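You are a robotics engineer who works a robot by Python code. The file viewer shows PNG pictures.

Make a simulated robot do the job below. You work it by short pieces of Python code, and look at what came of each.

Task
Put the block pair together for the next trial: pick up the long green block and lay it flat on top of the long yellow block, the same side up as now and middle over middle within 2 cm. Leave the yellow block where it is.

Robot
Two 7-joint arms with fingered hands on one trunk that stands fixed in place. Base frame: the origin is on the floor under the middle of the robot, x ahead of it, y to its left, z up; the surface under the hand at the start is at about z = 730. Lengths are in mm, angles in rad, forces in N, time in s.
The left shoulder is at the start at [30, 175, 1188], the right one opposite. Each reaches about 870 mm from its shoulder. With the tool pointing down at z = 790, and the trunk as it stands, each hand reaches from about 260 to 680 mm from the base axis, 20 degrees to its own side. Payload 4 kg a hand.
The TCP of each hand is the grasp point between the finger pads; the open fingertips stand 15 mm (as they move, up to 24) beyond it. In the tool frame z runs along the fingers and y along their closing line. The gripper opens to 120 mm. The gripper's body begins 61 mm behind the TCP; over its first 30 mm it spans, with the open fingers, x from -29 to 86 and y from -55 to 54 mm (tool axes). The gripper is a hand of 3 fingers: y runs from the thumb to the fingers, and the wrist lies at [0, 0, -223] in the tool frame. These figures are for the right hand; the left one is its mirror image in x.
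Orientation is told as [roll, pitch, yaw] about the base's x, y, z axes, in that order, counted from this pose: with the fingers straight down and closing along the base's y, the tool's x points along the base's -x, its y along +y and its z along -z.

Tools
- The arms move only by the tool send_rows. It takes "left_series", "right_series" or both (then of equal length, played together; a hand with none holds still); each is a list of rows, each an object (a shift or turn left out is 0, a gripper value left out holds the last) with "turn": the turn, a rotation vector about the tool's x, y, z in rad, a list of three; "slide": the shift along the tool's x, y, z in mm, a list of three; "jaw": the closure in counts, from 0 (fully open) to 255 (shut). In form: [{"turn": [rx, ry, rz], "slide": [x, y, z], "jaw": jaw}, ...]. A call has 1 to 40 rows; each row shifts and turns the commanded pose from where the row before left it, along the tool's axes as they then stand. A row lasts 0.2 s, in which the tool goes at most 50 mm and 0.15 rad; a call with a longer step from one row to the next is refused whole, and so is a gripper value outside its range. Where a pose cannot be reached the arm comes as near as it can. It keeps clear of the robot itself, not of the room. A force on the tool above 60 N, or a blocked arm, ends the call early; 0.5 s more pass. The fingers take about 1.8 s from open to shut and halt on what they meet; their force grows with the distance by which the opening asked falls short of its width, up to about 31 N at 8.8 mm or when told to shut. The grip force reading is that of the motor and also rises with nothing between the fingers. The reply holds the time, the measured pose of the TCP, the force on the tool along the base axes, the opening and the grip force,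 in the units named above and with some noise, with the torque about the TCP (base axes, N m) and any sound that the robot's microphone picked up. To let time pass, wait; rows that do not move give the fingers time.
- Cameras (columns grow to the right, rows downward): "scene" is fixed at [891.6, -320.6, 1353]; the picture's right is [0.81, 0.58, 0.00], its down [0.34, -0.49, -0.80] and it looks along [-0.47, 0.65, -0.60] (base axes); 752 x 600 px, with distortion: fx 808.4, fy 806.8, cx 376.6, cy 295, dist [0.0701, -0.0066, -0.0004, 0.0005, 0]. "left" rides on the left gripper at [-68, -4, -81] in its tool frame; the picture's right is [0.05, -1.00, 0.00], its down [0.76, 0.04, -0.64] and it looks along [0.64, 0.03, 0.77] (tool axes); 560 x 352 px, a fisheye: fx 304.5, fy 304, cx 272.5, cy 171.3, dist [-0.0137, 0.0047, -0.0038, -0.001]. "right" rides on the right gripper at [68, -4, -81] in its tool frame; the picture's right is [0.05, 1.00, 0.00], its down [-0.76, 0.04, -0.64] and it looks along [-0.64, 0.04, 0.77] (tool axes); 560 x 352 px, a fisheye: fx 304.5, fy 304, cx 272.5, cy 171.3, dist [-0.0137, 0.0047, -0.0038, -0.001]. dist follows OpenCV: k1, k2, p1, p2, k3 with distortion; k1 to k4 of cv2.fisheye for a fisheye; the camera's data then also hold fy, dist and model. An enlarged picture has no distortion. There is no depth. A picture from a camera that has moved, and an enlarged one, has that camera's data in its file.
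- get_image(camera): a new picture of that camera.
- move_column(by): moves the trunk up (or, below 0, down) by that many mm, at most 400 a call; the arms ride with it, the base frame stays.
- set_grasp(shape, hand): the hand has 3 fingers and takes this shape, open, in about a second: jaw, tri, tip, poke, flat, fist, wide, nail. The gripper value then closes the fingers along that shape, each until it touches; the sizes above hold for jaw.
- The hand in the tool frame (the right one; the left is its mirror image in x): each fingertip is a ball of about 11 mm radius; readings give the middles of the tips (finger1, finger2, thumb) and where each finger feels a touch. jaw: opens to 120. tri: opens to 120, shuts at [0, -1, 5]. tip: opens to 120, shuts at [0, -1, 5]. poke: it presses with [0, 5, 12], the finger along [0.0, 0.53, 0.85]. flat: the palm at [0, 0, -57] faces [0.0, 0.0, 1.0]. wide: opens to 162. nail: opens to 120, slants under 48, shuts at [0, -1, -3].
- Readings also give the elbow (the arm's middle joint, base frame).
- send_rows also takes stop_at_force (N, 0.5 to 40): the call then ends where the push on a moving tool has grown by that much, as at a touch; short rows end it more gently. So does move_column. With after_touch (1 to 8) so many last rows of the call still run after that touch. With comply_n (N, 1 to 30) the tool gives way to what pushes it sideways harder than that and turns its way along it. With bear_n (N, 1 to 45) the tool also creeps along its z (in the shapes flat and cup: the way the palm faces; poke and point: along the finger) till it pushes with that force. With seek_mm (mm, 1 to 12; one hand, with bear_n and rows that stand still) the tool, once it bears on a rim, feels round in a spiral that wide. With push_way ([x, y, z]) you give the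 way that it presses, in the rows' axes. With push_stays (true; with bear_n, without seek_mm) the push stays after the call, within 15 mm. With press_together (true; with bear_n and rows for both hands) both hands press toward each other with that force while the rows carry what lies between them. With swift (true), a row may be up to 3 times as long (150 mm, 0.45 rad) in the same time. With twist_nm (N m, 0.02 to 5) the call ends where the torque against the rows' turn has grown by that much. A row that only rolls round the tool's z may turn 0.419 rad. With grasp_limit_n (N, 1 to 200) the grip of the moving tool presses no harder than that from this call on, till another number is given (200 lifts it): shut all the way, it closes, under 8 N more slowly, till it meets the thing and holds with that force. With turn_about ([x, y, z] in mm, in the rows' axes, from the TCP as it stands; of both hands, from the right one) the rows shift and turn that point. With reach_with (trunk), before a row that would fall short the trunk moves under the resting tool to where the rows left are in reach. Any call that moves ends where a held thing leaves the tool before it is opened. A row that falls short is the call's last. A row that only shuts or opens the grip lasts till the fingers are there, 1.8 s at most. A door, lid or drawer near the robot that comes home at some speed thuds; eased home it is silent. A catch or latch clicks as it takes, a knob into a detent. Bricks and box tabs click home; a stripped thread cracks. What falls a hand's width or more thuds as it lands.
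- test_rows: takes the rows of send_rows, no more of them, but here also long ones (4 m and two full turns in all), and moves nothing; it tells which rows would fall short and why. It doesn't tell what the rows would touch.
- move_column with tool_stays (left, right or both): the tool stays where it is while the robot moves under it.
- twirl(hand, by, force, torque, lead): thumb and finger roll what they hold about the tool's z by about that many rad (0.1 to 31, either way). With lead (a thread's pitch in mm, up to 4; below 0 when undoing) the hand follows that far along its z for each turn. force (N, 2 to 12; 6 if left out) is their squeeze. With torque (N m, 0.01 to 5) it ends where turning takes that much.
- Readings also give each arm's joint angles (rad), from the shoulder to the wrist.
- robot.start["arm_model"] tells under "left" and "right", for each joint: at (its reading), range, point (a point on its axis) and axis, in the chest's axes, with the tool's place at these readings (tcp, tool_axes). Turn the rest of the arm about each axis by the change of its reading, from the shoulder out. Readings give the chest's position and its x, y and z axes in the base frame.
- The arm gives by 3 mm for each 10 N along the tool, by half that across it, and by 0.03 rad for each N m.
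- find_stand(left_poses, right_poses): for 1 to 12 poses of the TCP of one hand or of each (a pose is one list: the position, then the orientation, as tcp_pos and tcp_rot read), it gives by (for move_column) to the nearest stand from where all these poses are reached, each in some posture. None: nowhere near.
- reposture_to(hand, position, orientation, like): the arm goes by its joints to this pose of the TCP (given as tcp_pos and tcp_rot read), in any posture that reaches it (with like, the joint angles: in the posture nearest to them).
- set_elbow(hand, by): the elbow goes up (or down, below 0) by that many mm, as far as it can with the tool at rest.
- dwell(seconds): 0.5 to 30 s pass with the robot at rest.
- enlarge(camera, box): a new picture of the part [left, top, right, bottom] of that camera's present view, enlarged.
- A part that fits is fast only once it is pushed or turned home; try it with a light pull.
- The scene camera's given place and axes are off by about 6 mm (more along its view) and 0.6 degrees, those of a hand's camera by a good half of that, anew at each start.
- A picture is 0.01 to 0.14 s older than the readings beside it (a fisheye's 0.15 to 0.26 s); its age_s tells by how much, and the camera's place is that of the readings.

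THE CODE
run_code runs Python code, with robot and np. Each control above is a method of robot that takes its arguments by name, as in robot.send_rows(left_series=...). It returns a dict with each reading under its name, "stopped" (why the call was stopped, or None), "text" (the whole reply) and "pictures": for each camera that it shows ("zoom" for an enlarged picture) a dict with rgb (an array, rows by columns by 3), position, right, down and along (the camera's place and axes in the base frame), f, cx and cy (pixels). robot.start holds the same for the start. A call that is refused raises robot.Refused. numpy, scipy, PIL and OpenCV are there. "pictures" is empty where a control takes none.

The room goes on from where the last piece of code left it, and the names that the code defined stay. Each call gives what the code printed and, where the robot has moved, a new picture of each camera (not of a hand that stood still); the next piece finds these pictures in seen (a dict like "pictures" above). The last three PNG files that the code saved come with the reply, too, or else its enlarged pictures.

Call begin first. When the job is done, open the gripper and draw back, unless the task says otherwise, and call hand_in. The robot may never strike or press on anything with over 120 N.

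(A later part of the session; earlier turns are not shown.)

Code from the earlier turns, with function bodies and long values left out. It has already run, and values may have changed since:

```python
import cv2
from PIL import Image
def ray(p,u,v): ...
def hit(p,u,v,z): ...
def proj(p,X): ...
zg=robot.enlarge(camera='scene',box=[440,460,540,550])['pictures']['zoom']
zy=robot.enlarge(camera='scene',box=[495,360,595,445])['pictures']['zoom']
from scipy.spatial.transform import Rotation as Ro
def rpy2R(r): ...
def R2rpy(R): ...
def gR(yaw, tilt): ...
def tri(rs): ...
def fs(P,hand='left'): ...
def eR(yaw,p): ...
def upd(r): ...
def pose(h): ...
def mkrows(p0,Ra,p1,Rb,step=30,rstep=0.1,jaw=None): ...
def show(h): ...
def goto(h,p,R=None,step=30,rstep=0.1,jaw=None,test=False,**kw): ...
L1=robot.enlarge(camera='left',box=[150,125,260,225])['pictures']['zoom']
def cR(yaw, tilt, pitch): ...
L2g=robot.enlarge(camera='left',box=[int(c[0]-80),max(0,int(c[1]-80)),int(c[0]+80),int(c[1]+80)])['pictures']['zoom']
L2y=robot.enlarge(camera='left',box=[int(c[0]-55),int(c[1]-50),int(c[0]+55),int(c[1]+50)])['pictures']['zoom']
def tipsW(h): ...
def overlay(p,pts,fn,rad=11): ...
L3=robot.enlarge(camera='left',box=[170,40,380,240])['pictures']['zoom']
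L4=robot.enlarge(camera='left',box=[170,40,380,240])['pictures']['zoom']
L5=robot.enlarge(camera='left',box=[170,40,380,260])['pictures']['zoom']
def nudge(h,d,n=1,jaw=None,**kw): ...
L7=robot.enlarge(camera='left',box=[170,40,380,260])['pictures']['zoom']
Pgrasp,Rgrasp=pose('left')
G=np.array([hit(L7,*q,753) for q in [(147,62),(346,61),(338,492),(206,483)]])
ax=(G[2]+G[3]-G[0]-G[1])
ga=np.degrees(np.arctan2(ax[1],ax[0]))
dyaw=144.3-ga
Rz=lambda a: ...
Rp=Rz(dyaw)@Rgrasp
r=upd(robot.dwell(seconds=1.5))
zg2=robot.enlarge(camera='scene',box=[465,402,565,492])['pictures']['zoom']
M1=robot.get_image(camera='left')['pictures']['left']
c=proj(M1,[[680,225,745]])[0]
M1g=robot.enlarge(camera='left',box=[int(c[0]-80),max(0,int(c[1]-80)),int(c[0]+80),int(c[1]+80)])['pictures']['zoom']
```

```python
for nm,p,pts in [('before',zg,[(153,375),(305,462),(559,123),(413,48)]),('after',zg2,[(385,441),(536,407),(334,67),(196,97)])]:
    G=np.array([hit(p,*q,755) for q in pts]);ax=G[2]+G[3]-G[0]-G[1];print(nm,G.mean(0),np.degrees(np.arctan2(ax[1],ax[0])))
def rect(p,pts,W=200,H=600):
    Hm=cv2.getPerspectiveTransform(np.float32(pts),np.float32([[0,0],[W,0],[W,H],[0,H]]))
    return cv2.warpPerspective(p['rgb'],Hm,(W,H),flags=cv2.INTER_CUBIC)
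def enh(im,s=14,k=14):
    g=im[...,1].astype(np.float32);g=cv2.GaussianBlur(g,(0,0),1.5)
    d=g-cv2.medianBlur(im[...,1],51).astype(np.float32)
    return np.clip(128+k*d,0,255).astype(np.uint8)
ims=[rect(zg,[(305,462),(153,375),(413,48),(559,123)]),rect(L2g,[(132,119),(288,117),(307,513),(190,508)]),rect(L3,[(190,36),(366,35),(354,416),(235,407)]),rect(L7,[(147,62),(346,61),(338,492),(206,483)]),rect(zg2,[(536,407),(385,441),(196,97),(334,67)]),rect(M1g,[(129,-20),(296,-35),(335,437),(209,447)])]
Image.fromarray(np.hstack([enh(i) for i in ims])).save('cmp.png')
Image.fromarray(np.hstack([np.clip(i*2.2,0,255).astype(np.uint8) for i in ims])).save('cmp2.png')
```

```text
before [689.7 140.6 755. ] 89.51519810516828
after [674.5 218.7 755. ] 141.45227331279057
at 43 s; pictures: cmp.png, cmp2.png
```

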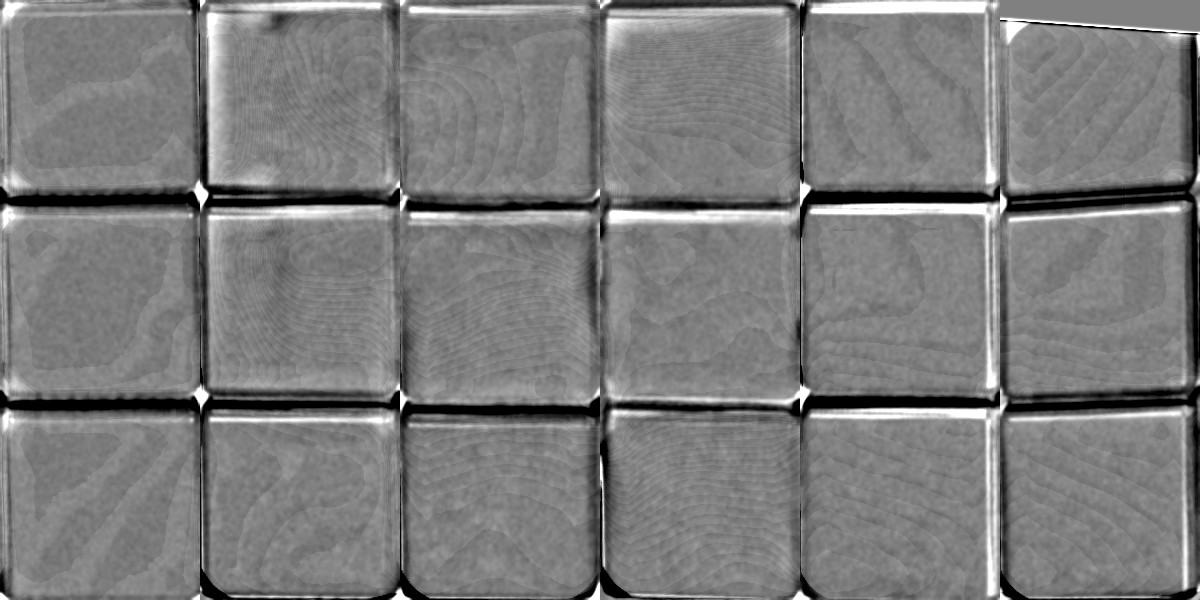

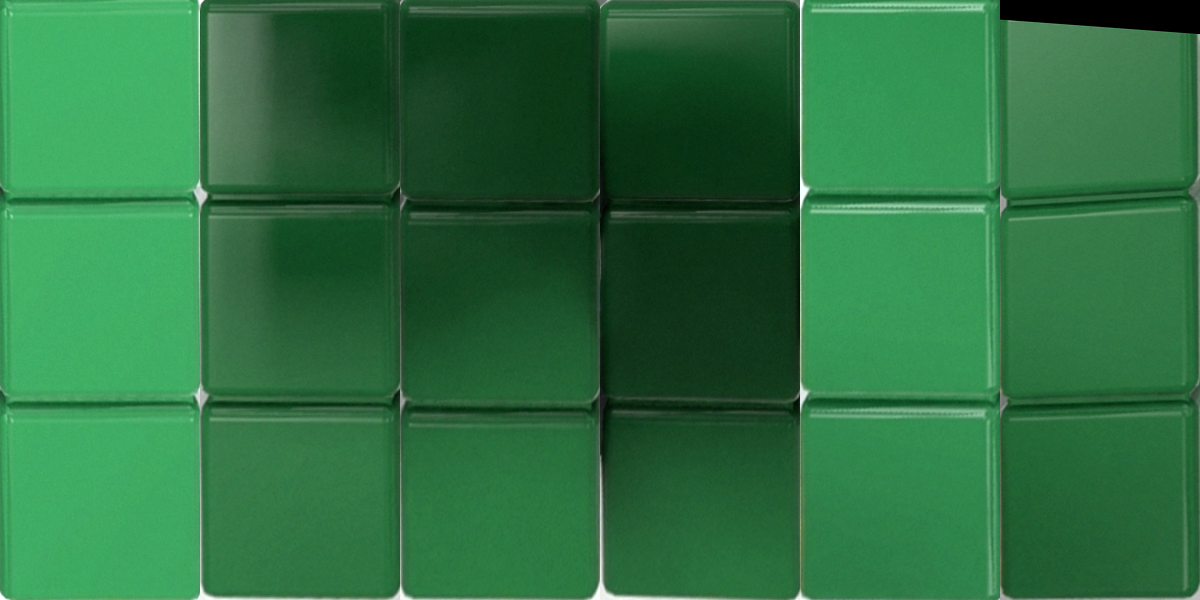

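```python
from scipy.optimize import least_squares
from scipy.spatial import ConvexHull
import itertools
def mask_of(p,col):
    im=cv2.GaussianBlur(p['rgb'].astype(np.float32),(0,0),0.8)
    r_,g_,b_=im[...,0],im[...,1],im[...,2]
    if col=='g': m=((g_-r_)/(g_+r_+1)>0.13)&(g_>b_)
    else: m=((r_-b_)/(r_+b_+1)>0.22)
    m=cv2.morphologyEx(m.astype(np.uint8),cv2.MORPH_CLOSE,np.ones((5,5),np.uint8))
    n,lab,st,_=cv2.connectedComponentsWithStats(m);k=1+np.argmax(st[1:,4]);return (lab==k).astype(np.uint8)
sph=np.array([[np.cos(a)*np.cos(b),np.sin(a)*np.cos(b),np.sin(b)] for a in np.linspace(0,2*np.pi,24,endpoint=False) for b in np.linspace(-np.pi/2,np.pi/2,13)])
def boxpts(x,y,z0,yaw,L,W,H,rad=1.6):
    C=np.array(list(itertools.product([-1,1],repeat=3)))*(np.array([L,W,H])/2-rad)
    P=(C[:,None]+rad*sph[None]).reshape(-1,3)
    return P@Rz(yaw).T+[x,y,z0+H/2]
def hullres(p,cont,P):
    eq=ConvexHull(proj(p,P)).equations
    return (cont@eq[:,:2].T+eq[:,2]).max(1)
def contour(p,col):
    m=mask_of(p,col);c=max(cv2.findContours(m,cv2.RETR_EXTERNAL,cv2.CHAIN_APPROX_NONE)[0],key=len)[:,0].astype(float)
    h,w=m.shape;return c[(c[:,0]>1)&(c[:,1]>1)&(c[:,0]<w-2)&(c[:,1]<h-2)][::2]
def fit(p,col,x0,z0):
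    c=contour(p,col)
    s=least_squares(lambda q:hullres(p,c,boxpts(q[0],q[1],z0,*q[2:])),list(x0)+[75,25,25],loss='soft_l1',f_scale=1,diff_step=1e-5)
    return s.x,np.median(abs(s.fun))
np.set_printoptions(precision=2,suppress=True)
print('g before',fit(zg,'g',(690,140,89.5),730))
print('g after',fit(zg2,'g',(674,218,141),730))
print('y',fit(zy,'y',(673,296,144),730))
zy2=robot.enlarge(camera='scene',box=[495,360,595,445])['pictures']['zoom']
print('y after',fit(zy2,'y',(673,296,144),730))
print('y L1',fit(L1,'y',(686,300,144),728.5))
print('y L2',fit(L2y,'y',(686,300,144),728.5))
```

```text
g before (array([687.63, 142.16,  90.28,  73.68,  21.71,  23.05]), np.float64(1.960825722094114))
g after (array([673.89, 219.88, 141.48,  72.8 ,  23.93,  24.37]), np.float64(0.3199621560503374))
y (array([672.18, 296.9 , 144.19,  73.31,  24.3 ,  24.62]), np.float64(0.29437254587069006))
y after (array([672.21, 296.92, 144.18,  73.34,  24.24,  24.58]), np.float64(0.27786524337591345))
y L1 (array([685.9 , 300.54, 144.04,  74.91,  24.65,  25.14]), np.float64(0.24526595686827513))
y L2 (array([685.82, 300.58, 144.08,  75.  ,  24.69,  25.2 ]), np.float64(0.1490503491753543))
at 43 s; pictures: 136_zoom.png
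```

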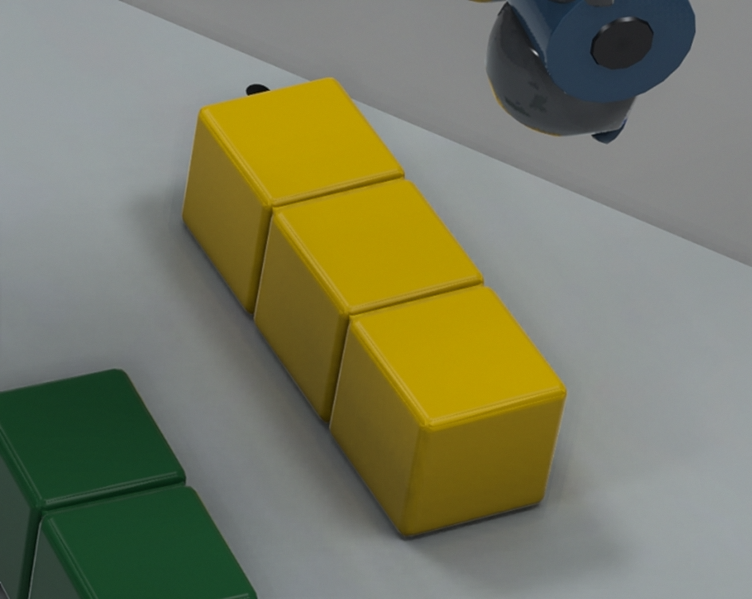

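```python
Gc=np.array([686.5,223.5]);Ga=141.4
u=np.array([np.cos(np.radians(Ga)),np.sin(np.radians(Ga)),0])
Rv=cR(Ga-180,9.3,-3.5)
pv=np.array([*Gc,790.])+u*0
goto('left',pv,Rv,test=True)
r=goto('left',pv,Rv,jaw=120,step=10,rstep=0.07,stop_at_force=4)
r=upd(robot.dwell(seconds=0.6))
M2=robot.get_image(camera='left')['pictures']['left']
c=proj(M2,[np.array([*Gc,753.])-u*30])[0];print(c)
M2g=robot.enlarge(camera='left',box=[int(c[0]-47),max(0,int(c[1]-47)),int(c[0]+47),int(c[1]+47)])['pictures']['zoom']
def gam(im,g=0.55,k=1.3): return np.clip(255*k*(im/255.)**g,0,255).astype(np.uint8)
Image.fromarray(cv2.resize(gam(M2g['rgb']),None,fx=2,fy=2,interpolation=cv2.INTER_CUBIC)).save('a.png')
Image.fromarray(cv2.resize(gam(L3['rgb'][0:260,150:410]),None,fx=4,fy=4,interpolation=cv2.INTER_CUBIC)).save('b.png')
Image.fromarray(cv2.resize(gam(L4['rgb'][20:300,110:390]),None,fx=4,fy=4,interpolation=cv2.INTER_CUBIC)).save('c.png')
```

```text
every row is in reach
left fingertips at the last pose, as now bent (base frame): [[734.0, 256.0, 796.0], [711.0, 275.0, 794.0], [652.0, 177.0, 778.0]]
t 45.5 stopped None
   left tcp_pos [688.8, 220.7, 790.0]
   left tcp_rot [0.166, -0.057, -0.682]
   left contact_force [0.4, -0.7, -0.1]
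   left ft_torque [-0.03, 0.01, 0.0]
   left finger_gap 63.1
   left grip_force 0.1
   left fingertips [[-15.1, 41.9, 5.9], [15.4, 42.3, 5.2], [0.3, -43.8, 2.9]]
   left joint angles [-0.016, 1.189, -0.131, 0.709, -0.353, 1.101, 0.981]
   left elbow [352.9, 205.8, 1077.0]
   chest [0.6, -0.0, 989.0]
[281.51  62.21]
at 46 s; pictures: scene, left, a.png, b.png, c.png
```

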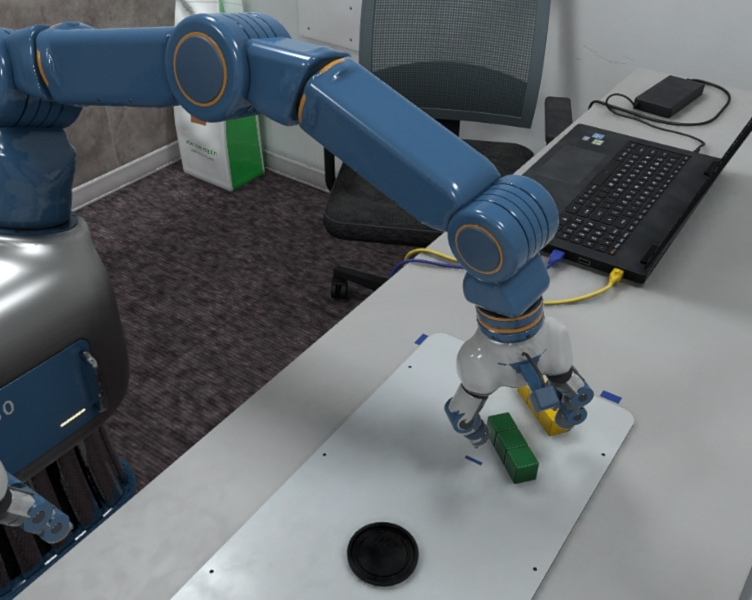

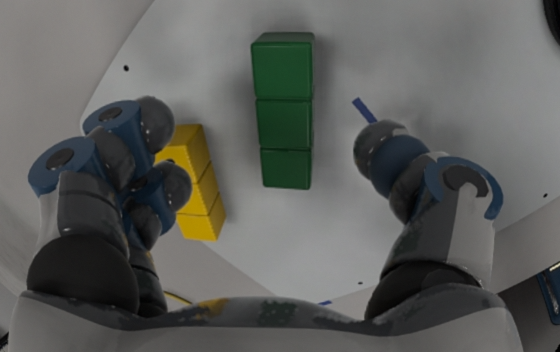

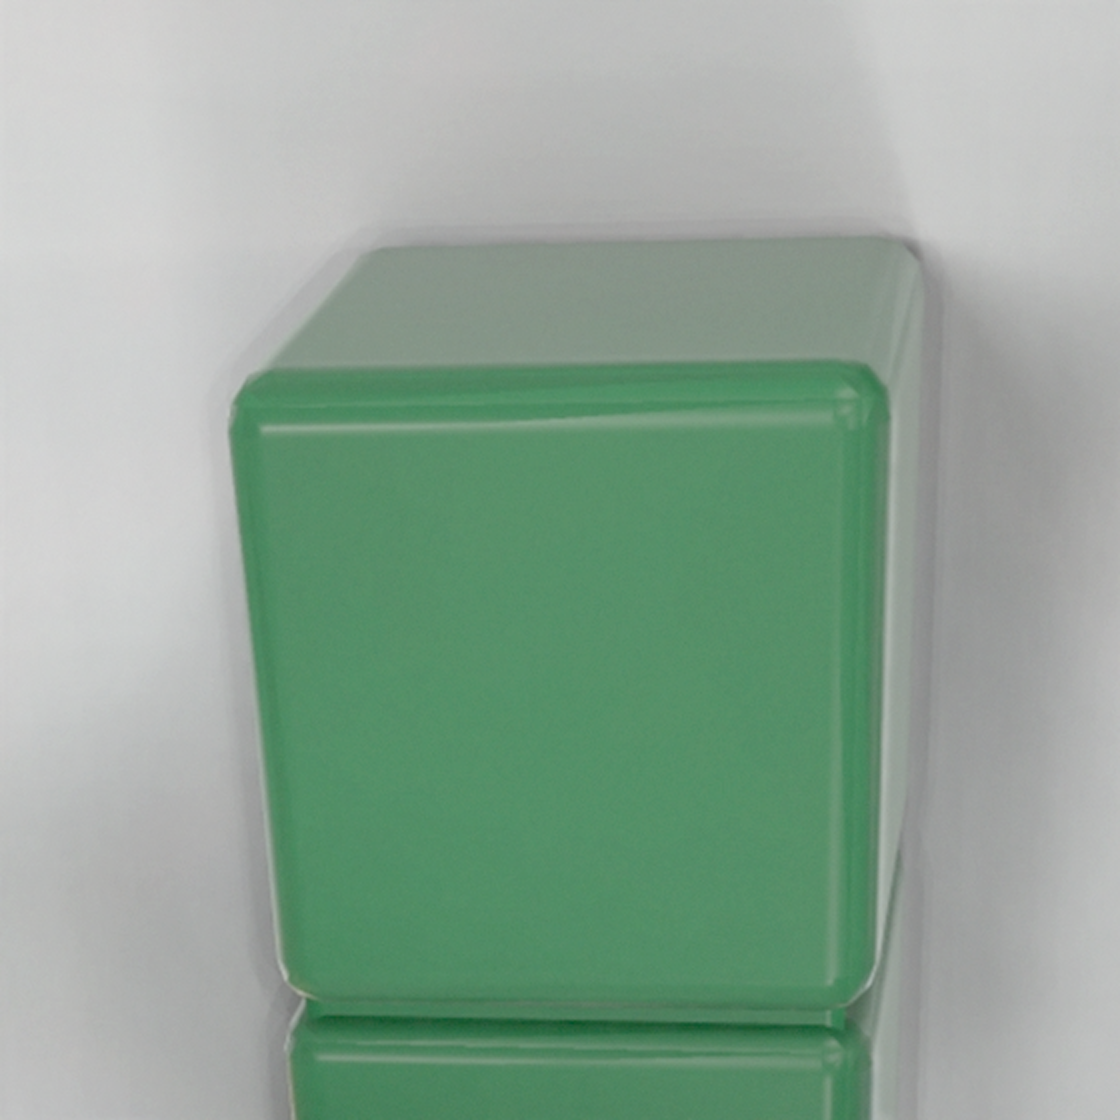

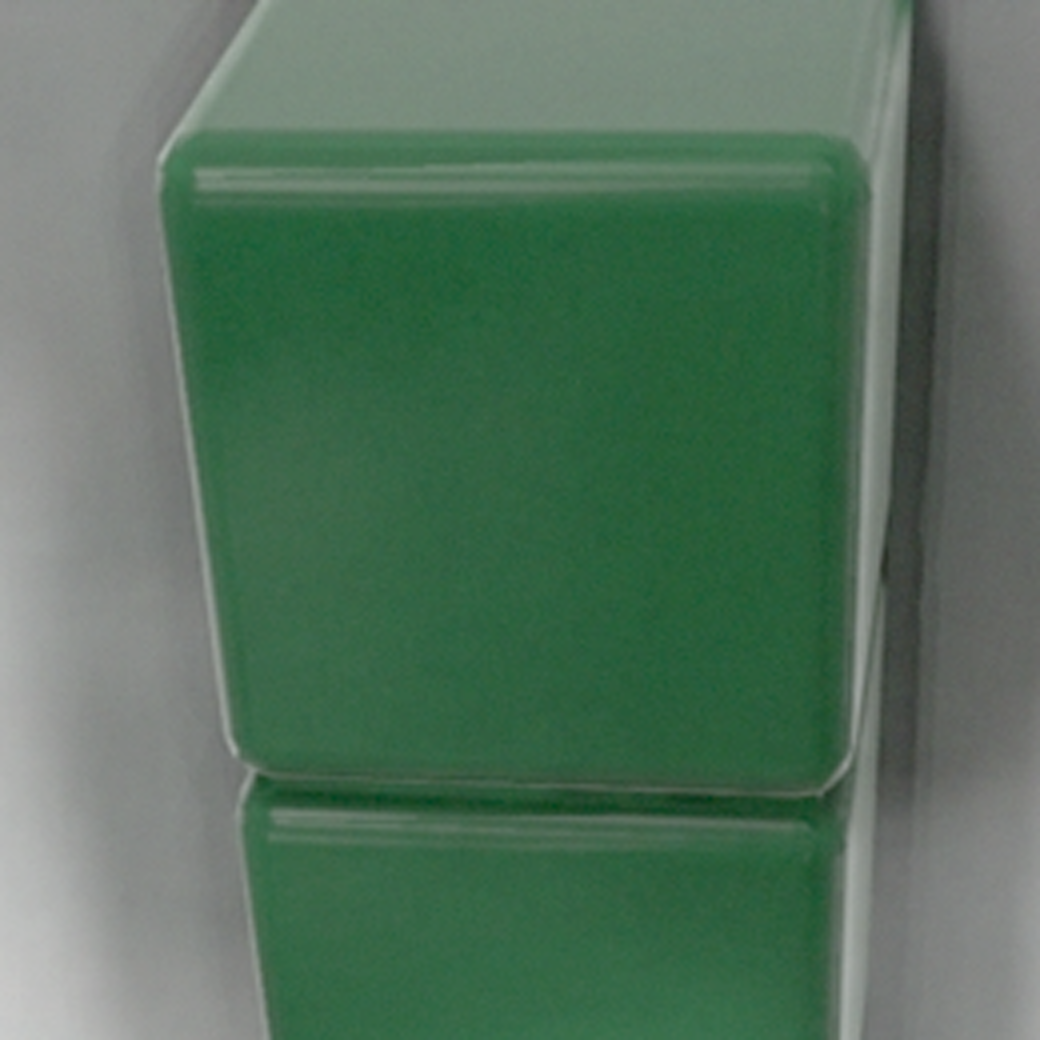

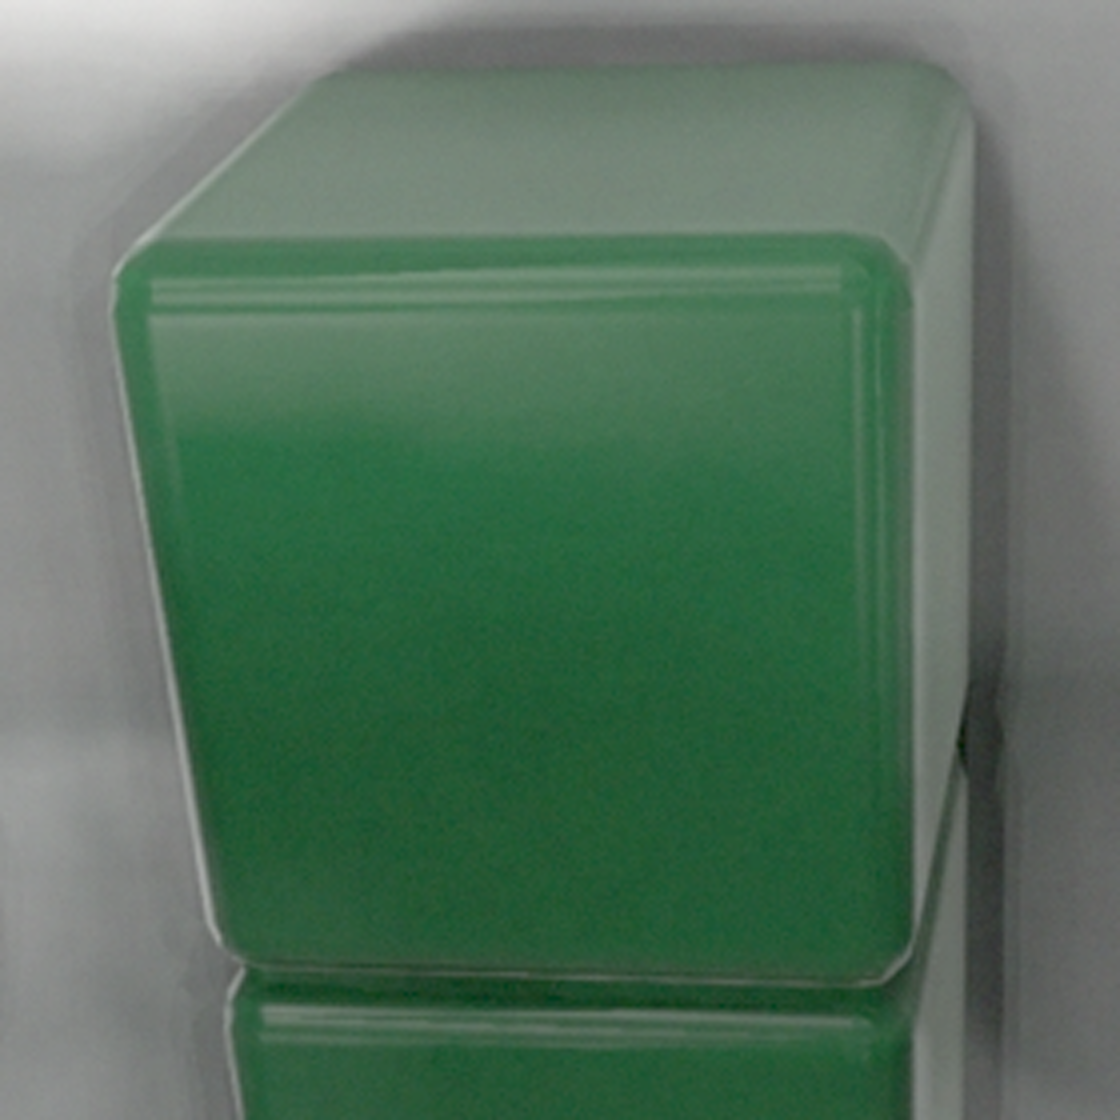

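```python
M2a=robot.enlarge(camera='left',box=[235,75,329,169])['pictures']['zoom']
M2b=robot.enlarge(camera='left',box=[238,110,332,204])['pictures']['zoom']
M2w=robot.enlarge(camera='left',box=[195,20,375,200])['pictures']['zoom']
def warpface(p,pts,W=250,H=750,m=15,sx=1,sy=1):
    dst=np.float32([[m,m],[m+W,m],[m+W,m+H],[m,m+H]])*np.float32([sx,sy])
    Hm=cv2.getPerspectiveTransform(np.float32(pts),dst)
    return cv2.warpPerspective(p['rgb'],Hm,(int((W+2*m)*sx),int((H+2*m)*sy)),flags=cv2.INTER_CUBIC)
def topc(p,x,y,yaw,z=753.):
    C=np.array([[-37.5,-12.5,0],[-37.5,12.5,0],[37.5,12.5,0],[37.5,-12.5,0]])@Rz(yaw).T+[x,y,z]
    return proj(p,C)
pre={'L2g':(L2g,[(132,119),(288,117),(307,513),(190,508)]),'L3':(L3,[(190,36),(366,35),(354,416),(235,407)]),'L4':(L4,[(138,80),(339,78),(337,517),(203,506)]),'L5':(L5,[(144,65),(343,63),(340,492),(207,481)]),'zg':(zg,[(305,462),(153,375),(413,48),(559,123)])}
post={'M2g':(M2g,topc(M2g,*Gc,Ga)),'M2a':(M2a,topc(M2a,*Gc,Ga)),'M2b':(M2b,topc(M2b,*Gc,Ga)),'zg2':(zg2,[(536,407),(385,441),(196,97),(334,67)])}
def norm(im):
    g=im.astype(np.float32)[...,[0,2]].mean(2)+0.3*im[...,1]
    g=np.log(cv2.GaussianBlur(g,(0,0),1.0)+6);g=g-cv2.GaussianBlur(g,(0,0),14)
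    return np.clip(128+g*600,0,255).astype(np.uint8)
def crossedges(p,pts):
    w=warpface(p,pts,m=35,sx=0.8,sy=3.5)
    return np.vstack([np.vstack([norm(w[int((35+250*k-34)*3.5):int((35+250*k+34)*3.5)]),np.zeros((4,w.shape[1]),np.uint8)]) for k in range(4)])
Image.fromarray(np.hstack([crossedges(*v) for v in pre.values()])).save('a.png')
Image.fromarray(np.hstack([crossedges(*v) for v in post.values()])).save('b.png')
```

```text
at 46 s; pictures: a.png, b.png
```

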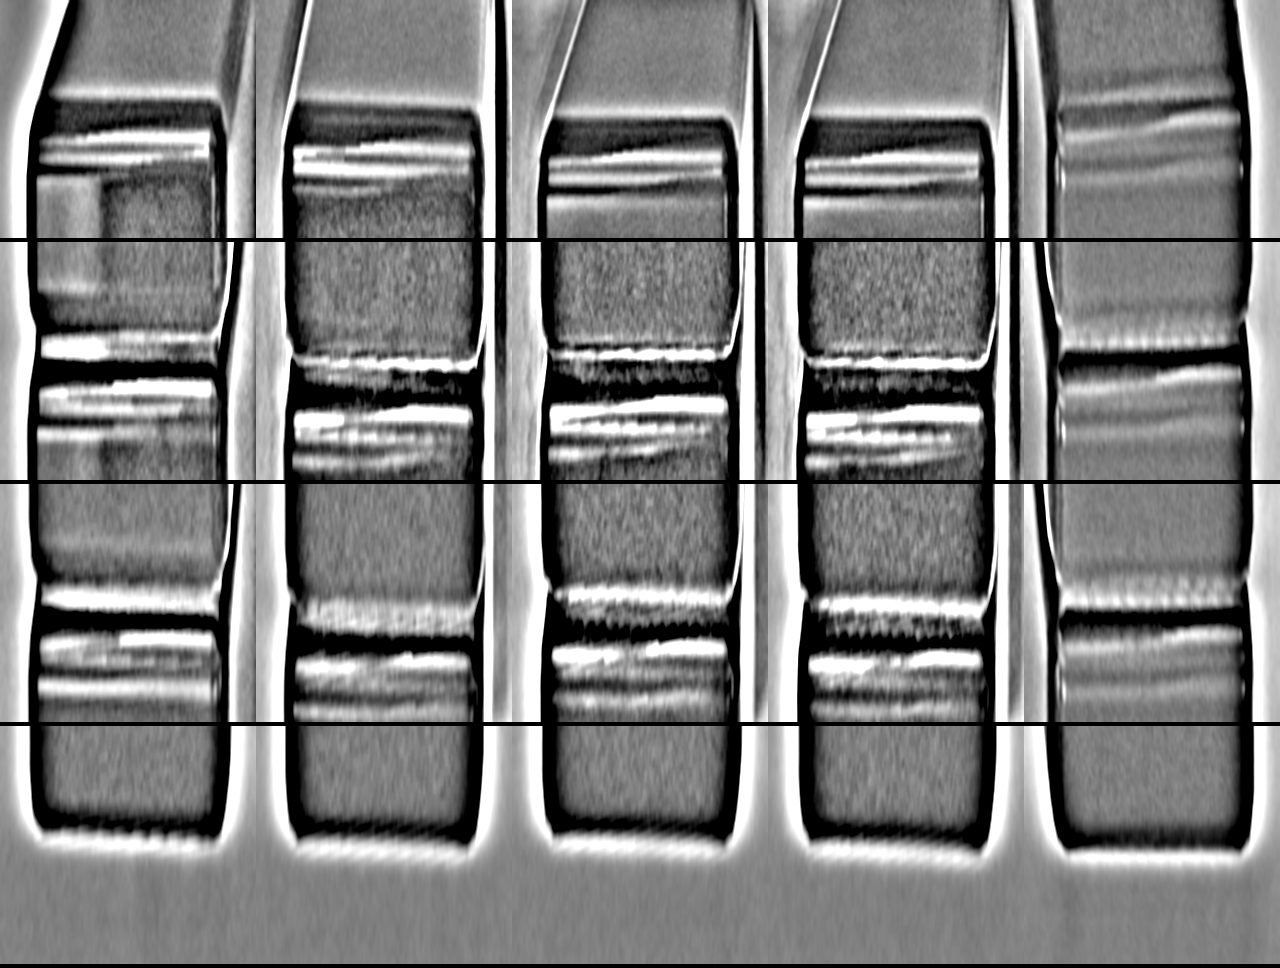

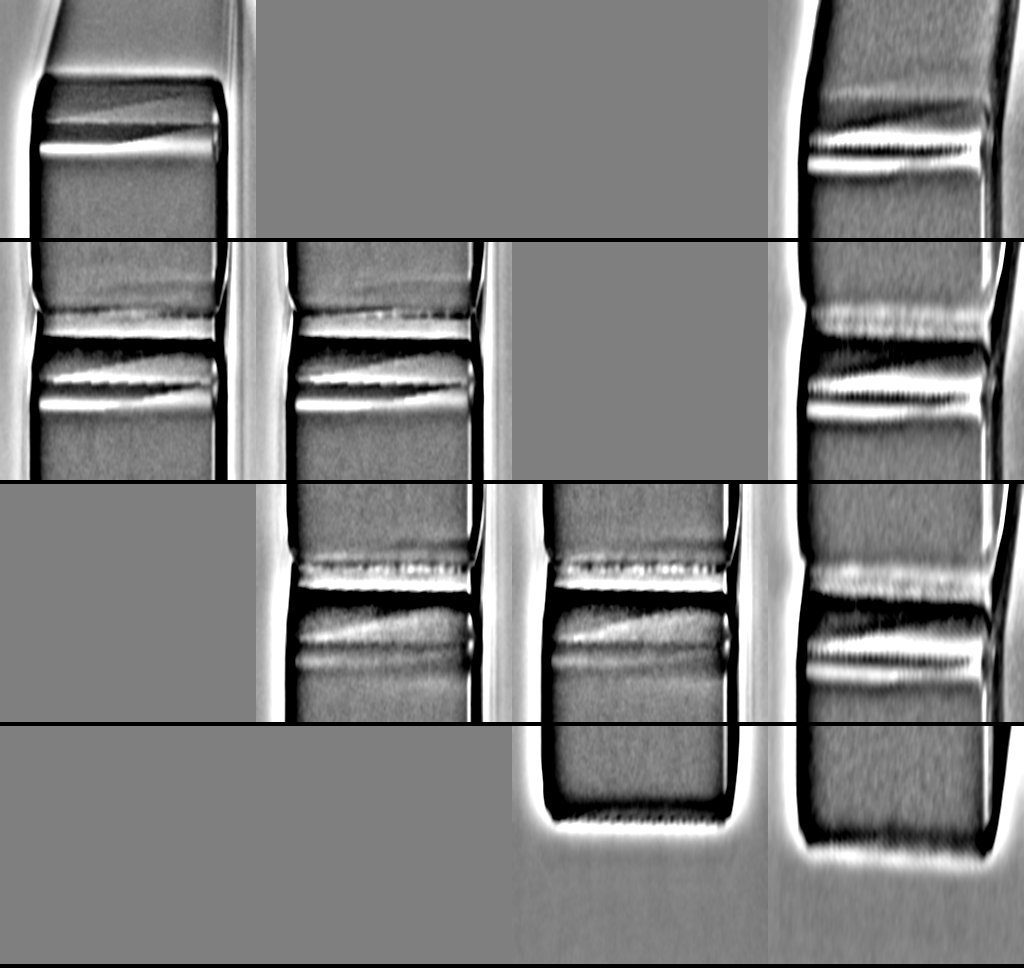

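```python
def fitpose(p,col,x0,z0,dims):
    c=contour(p,col)
    s=least_squares(lambda q:hullres(p,c,boxpts(q[0],q[1],z0,q[2],*dims)),list(x0),loss='soft_l1',f_scale=0.7,diff_step=1e-5)
    return s.x
def strip(p,C,yaw,s,k,n1,n2,rad=2.0,W=200,H=200,ext=2.5):
    # cube k (-1,0,1) of size s; edge between faces n1,n2 (block axes), seen from outside with the edge level
    n1=np.array(n1,float);n2=np.array(n2,float);e=np.cross(n1,n2)
    if np.dot(np.cross(e,n2),n1)>0:e=-e
    a=np.linspace(-ext,np.pi/2*rad+ext,H);th=np.clip(a/rad,0,np.pi/2)
    prof=(s/2-rad)*(n1+n2)+rad*(np.cos(th)[:,None]*n1+np.sin(th)[:,None]*n2)+np.minimum(a,0)[:,None]*n2-np.maximum(a-np.pi/2*rad,0)[:,None]*n1
    P=prof[:,None]+np.linspace(-s/2,s/2,W)[None,:,None]*e+[k*s,0,0]
    uv=proj(p,P.reshape(-1,3)@Rz(yaw).T+C).reshape(H,W,2).astype(np.float32)
    return cv2.remap(p['rgb'],uv[...,0],uv[...,1],cv2.INTER_CUBIC)
X,Y,Z=np.eye(3)
def lab(im,t):
    im=np.pad(im,2);cv2.putText(im,t,(4,16),0,0.5,255,2);cv2.putText(im,t,(4,16),0,0.5,0,1);return im
def row(p,C,yaw,s,edges,t): return np.hstack([lab(norm(strip(p,C,yaw,s,*e[1:])),t+' '+e[0]) for e in edges])
E=[('top-end',-1,-X,Z),('vert+Y',-1,-X,Y),('vert-Y',-1,-X,-Y),('long+Y',-1,Y,Z),('long-Y',-1,-Y,Z),('vert+Y 0',0,-X,Y)]
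rows=[row(zg,[689.4,141.5,742.2],89.5,24.4,E,'pre'),row(zg2,[673.8,219.9,742.2],141.5,24.4,E,'post'),row(zy,[672.2,296.9,742.2],144.2,24.4,E,'yel'),row(zy2,[672.2,296.9,742.2],144.2,24.4,E,'yel2')]
Image.fromarray(np.vstack(rows)).save('a.png')
print(fitpose(M2w,'g',(686,223,141),728.5,(75,25,25)))
```

```text
[684.29 226.53 141.42]
at 46 s; pictures: a.png
```

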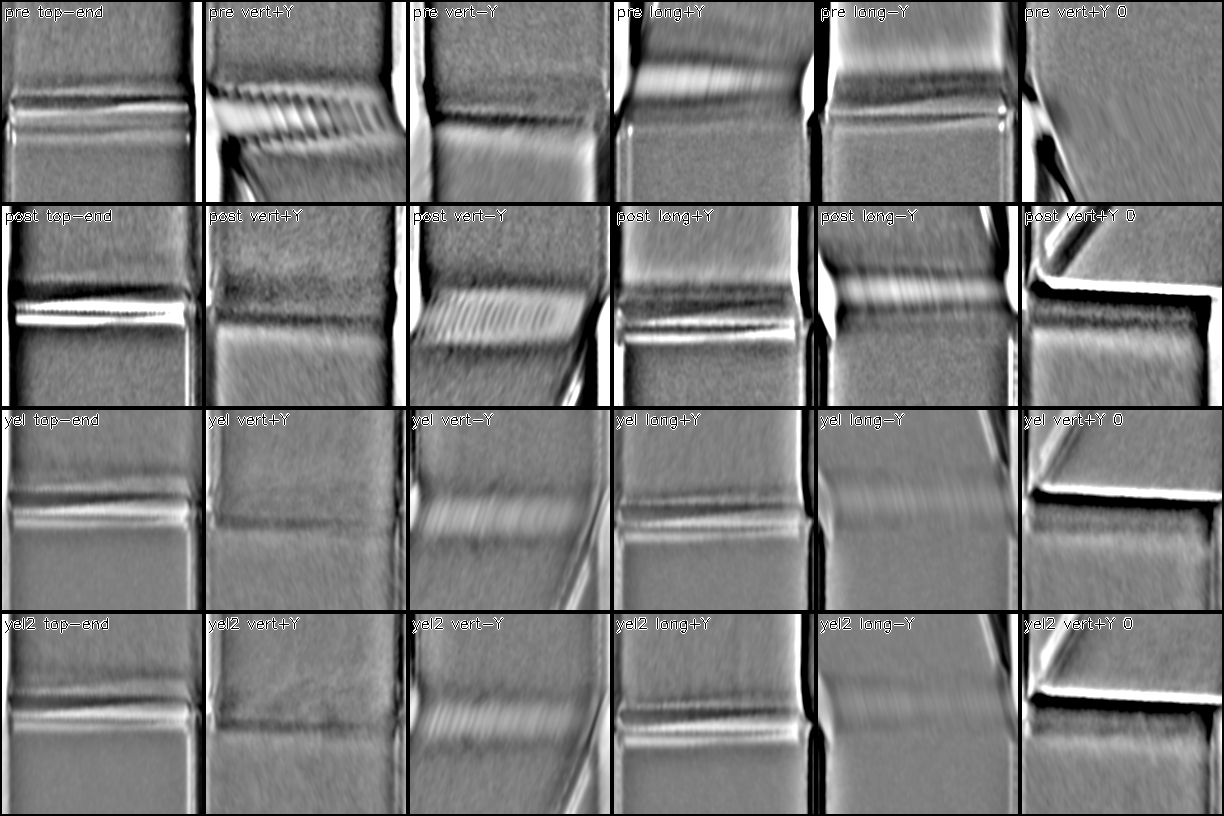

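```python
r=goto('left',[690,140,800],cR(-80,11,-3.5),step=15,rstep=0.08)
r=upd(robot.dwell(seconds=0.6))
N0=robot.get_image(camera='left')['pictures']['left']
def zoomat(cam,p,Xw,h=47):
    c=proj(p,[Xw])[0];return robot.enlarge(camera=cam,box=[int(c[0]-h),max(0,int(c[1]-h)),int(c[0]+h),int(c[1]+h)])['pictures']['zoom']
Ng=zoomat('left',N0,np.array([685,225,741.])-u*15)
Ngw=zoomat('left',N0,np.array([685,225,741.]),70)
q=fitpose(Ngw,'g',(685,225,141),728.5,(75,25,25));print(q)
E=[('top-end',-1,-X,Z),('vert+Y',-1,-X,Y),('long+Y',-1,Y,Z),('vert+Y 0',0,-X,Y),('long+Y 0',0,Y,Z)]
rows=[row(Ng,[q[0],q[1],741],q[2],25,E,'post'),row(M2g,[684.3,226.5,741],141.4,25,E,'post'),row(L2y,[685.8,300.6,741],144.1,25,E,'yel'),row(L2g,[702.7,140.7,741],89.5,25,E,'pre')]
Image.fromarray(np.vstack(rows)).save('a.png')
Image.fromarray(cv2.resize(gam(Ng['rgb']),None,fx=2,fy=2,interpolation=cv2.INTER_CUBIC)).save('b.png')
```

```text
t 48.7 stopped None
   left tcp_pos [688.5, 140.9, 800.4]
   left tcp_rot [0.19, -0.064, -1.407]
   left contact_force [-0.4, 0.3, 0.2]
   left ft_torque [0.03, -0.01, -0.02]
   left finger_gap 63.1
   left grip_force 0.1
   left fingertips [[-15.1, 41.9, 5.9], [15.4, 42.3, 5.2], [0.3, -43.8, 2.9]]
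   left joint angles [-0.045, 1.152, 0.033, 0.812, -0.417, 1.03, 0.38]
   left elbow [344.4, 194.6, 1091.7]
   chest [0.5, -0.0, 989.0]
[687.14 223.04 141.09]
at 49 s; pictures: scene, left, a.png, b.png
```

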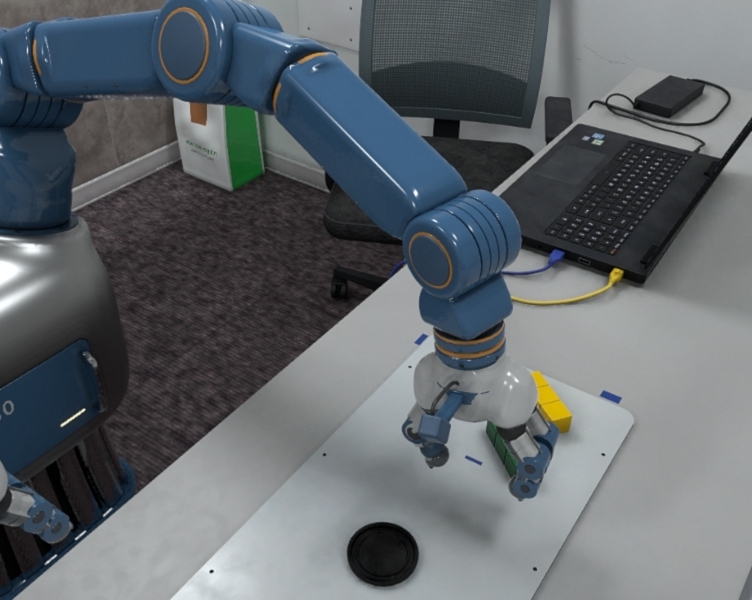

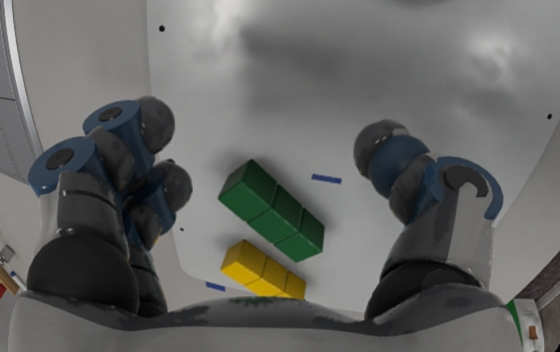

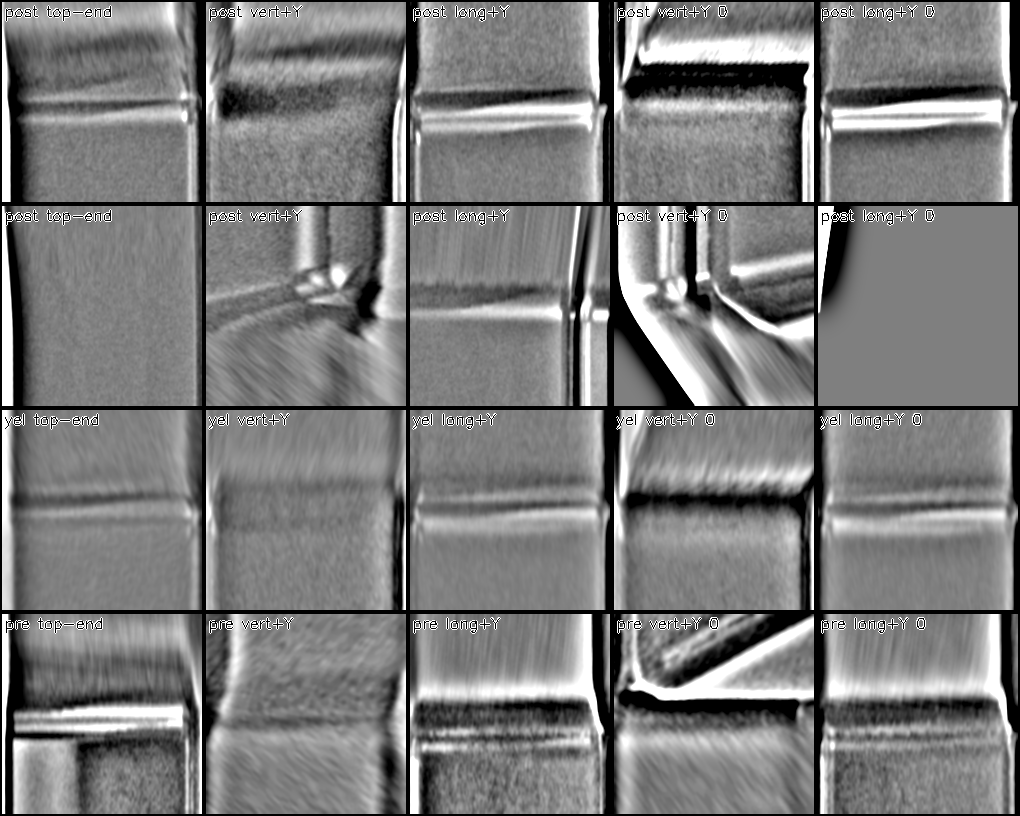

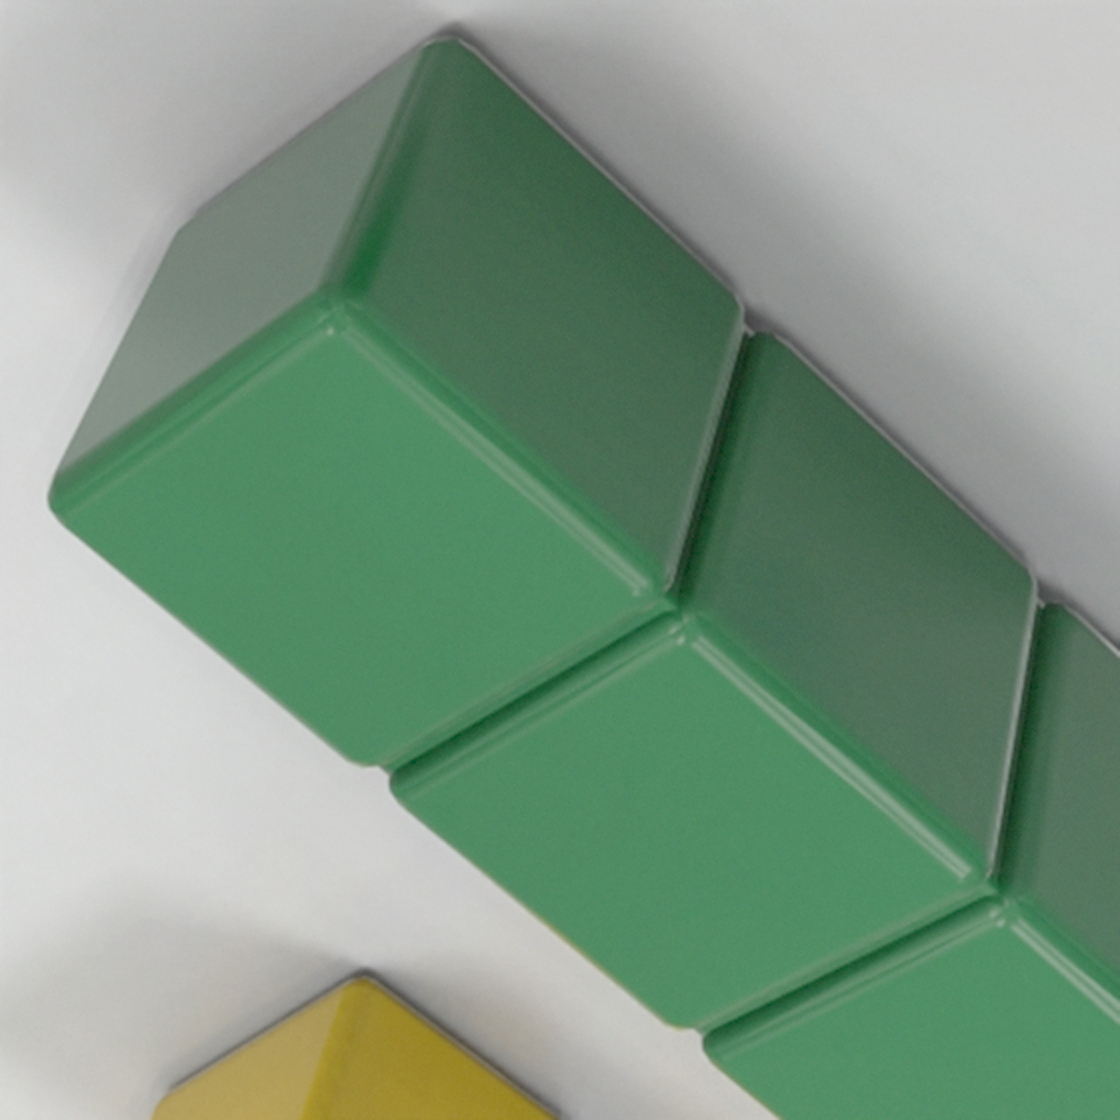

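```python
def crop_rot(p,a,b,hw=22,W=420,H=330,sig=0.6,hp=25,gain=900):
    # strip from pixel a to pixel b, level, not mirrored
    a=np.array(a,float);b=np.array(b,float);d=(b-a);n=np.array([-d[1],d[0]])/np.linalg.norm(d)
    uv=a+np.linspace(-0.1,1.1,W)[None,:,None]*d+np.linspace(-hw,hw,H)[:,None,None]*n
    im=cv2.remap(p['rgb'].astype(np.float32),uv[...,0].astype(np.float32),uv[...,1].astype(np.float32),cv2.INTER_CUBIC)
    g=np.log(np.maximum(im[...,[0,2]].mean(2)+0.3*im[...,1],1)+6);g=cv2.GaussianBlur(g,(0,0),sigmaX=6,sigmaY=2)
    gy=cv2.Sobel(g,cv2.CV_32F,0,1,ksize=3)
    gy=gy/np.percentile(abs(gy),92)
    return np.vstack([np.clip((g-np.percentile(g,2))/(np.percentile(g,98)-np.percentile(g,2))*255,0,255),np.clip(128+110*gy,0,255)]).astype(np.uint8)
Image.fromarray(np.hstack([crop_rot(M2g,(436,190),(454,125),hw=16),crop_rot(Ng,(170,150),(222,20),hw=22),crop_rot(zg2,(385,441),(371,543),hw=16)])).save('a.png')
Image.fromarray(np.hstack([crop_rot(L4,(333,82),(349,42),hw=10),crop_rot(zg,(305,462),(292,566),hw=16),crop_rot(zy2,(424,428),(406,535),hw=16)])).save('b.png')
```

```text
at 49 s; pictures: a.png, b.png
```

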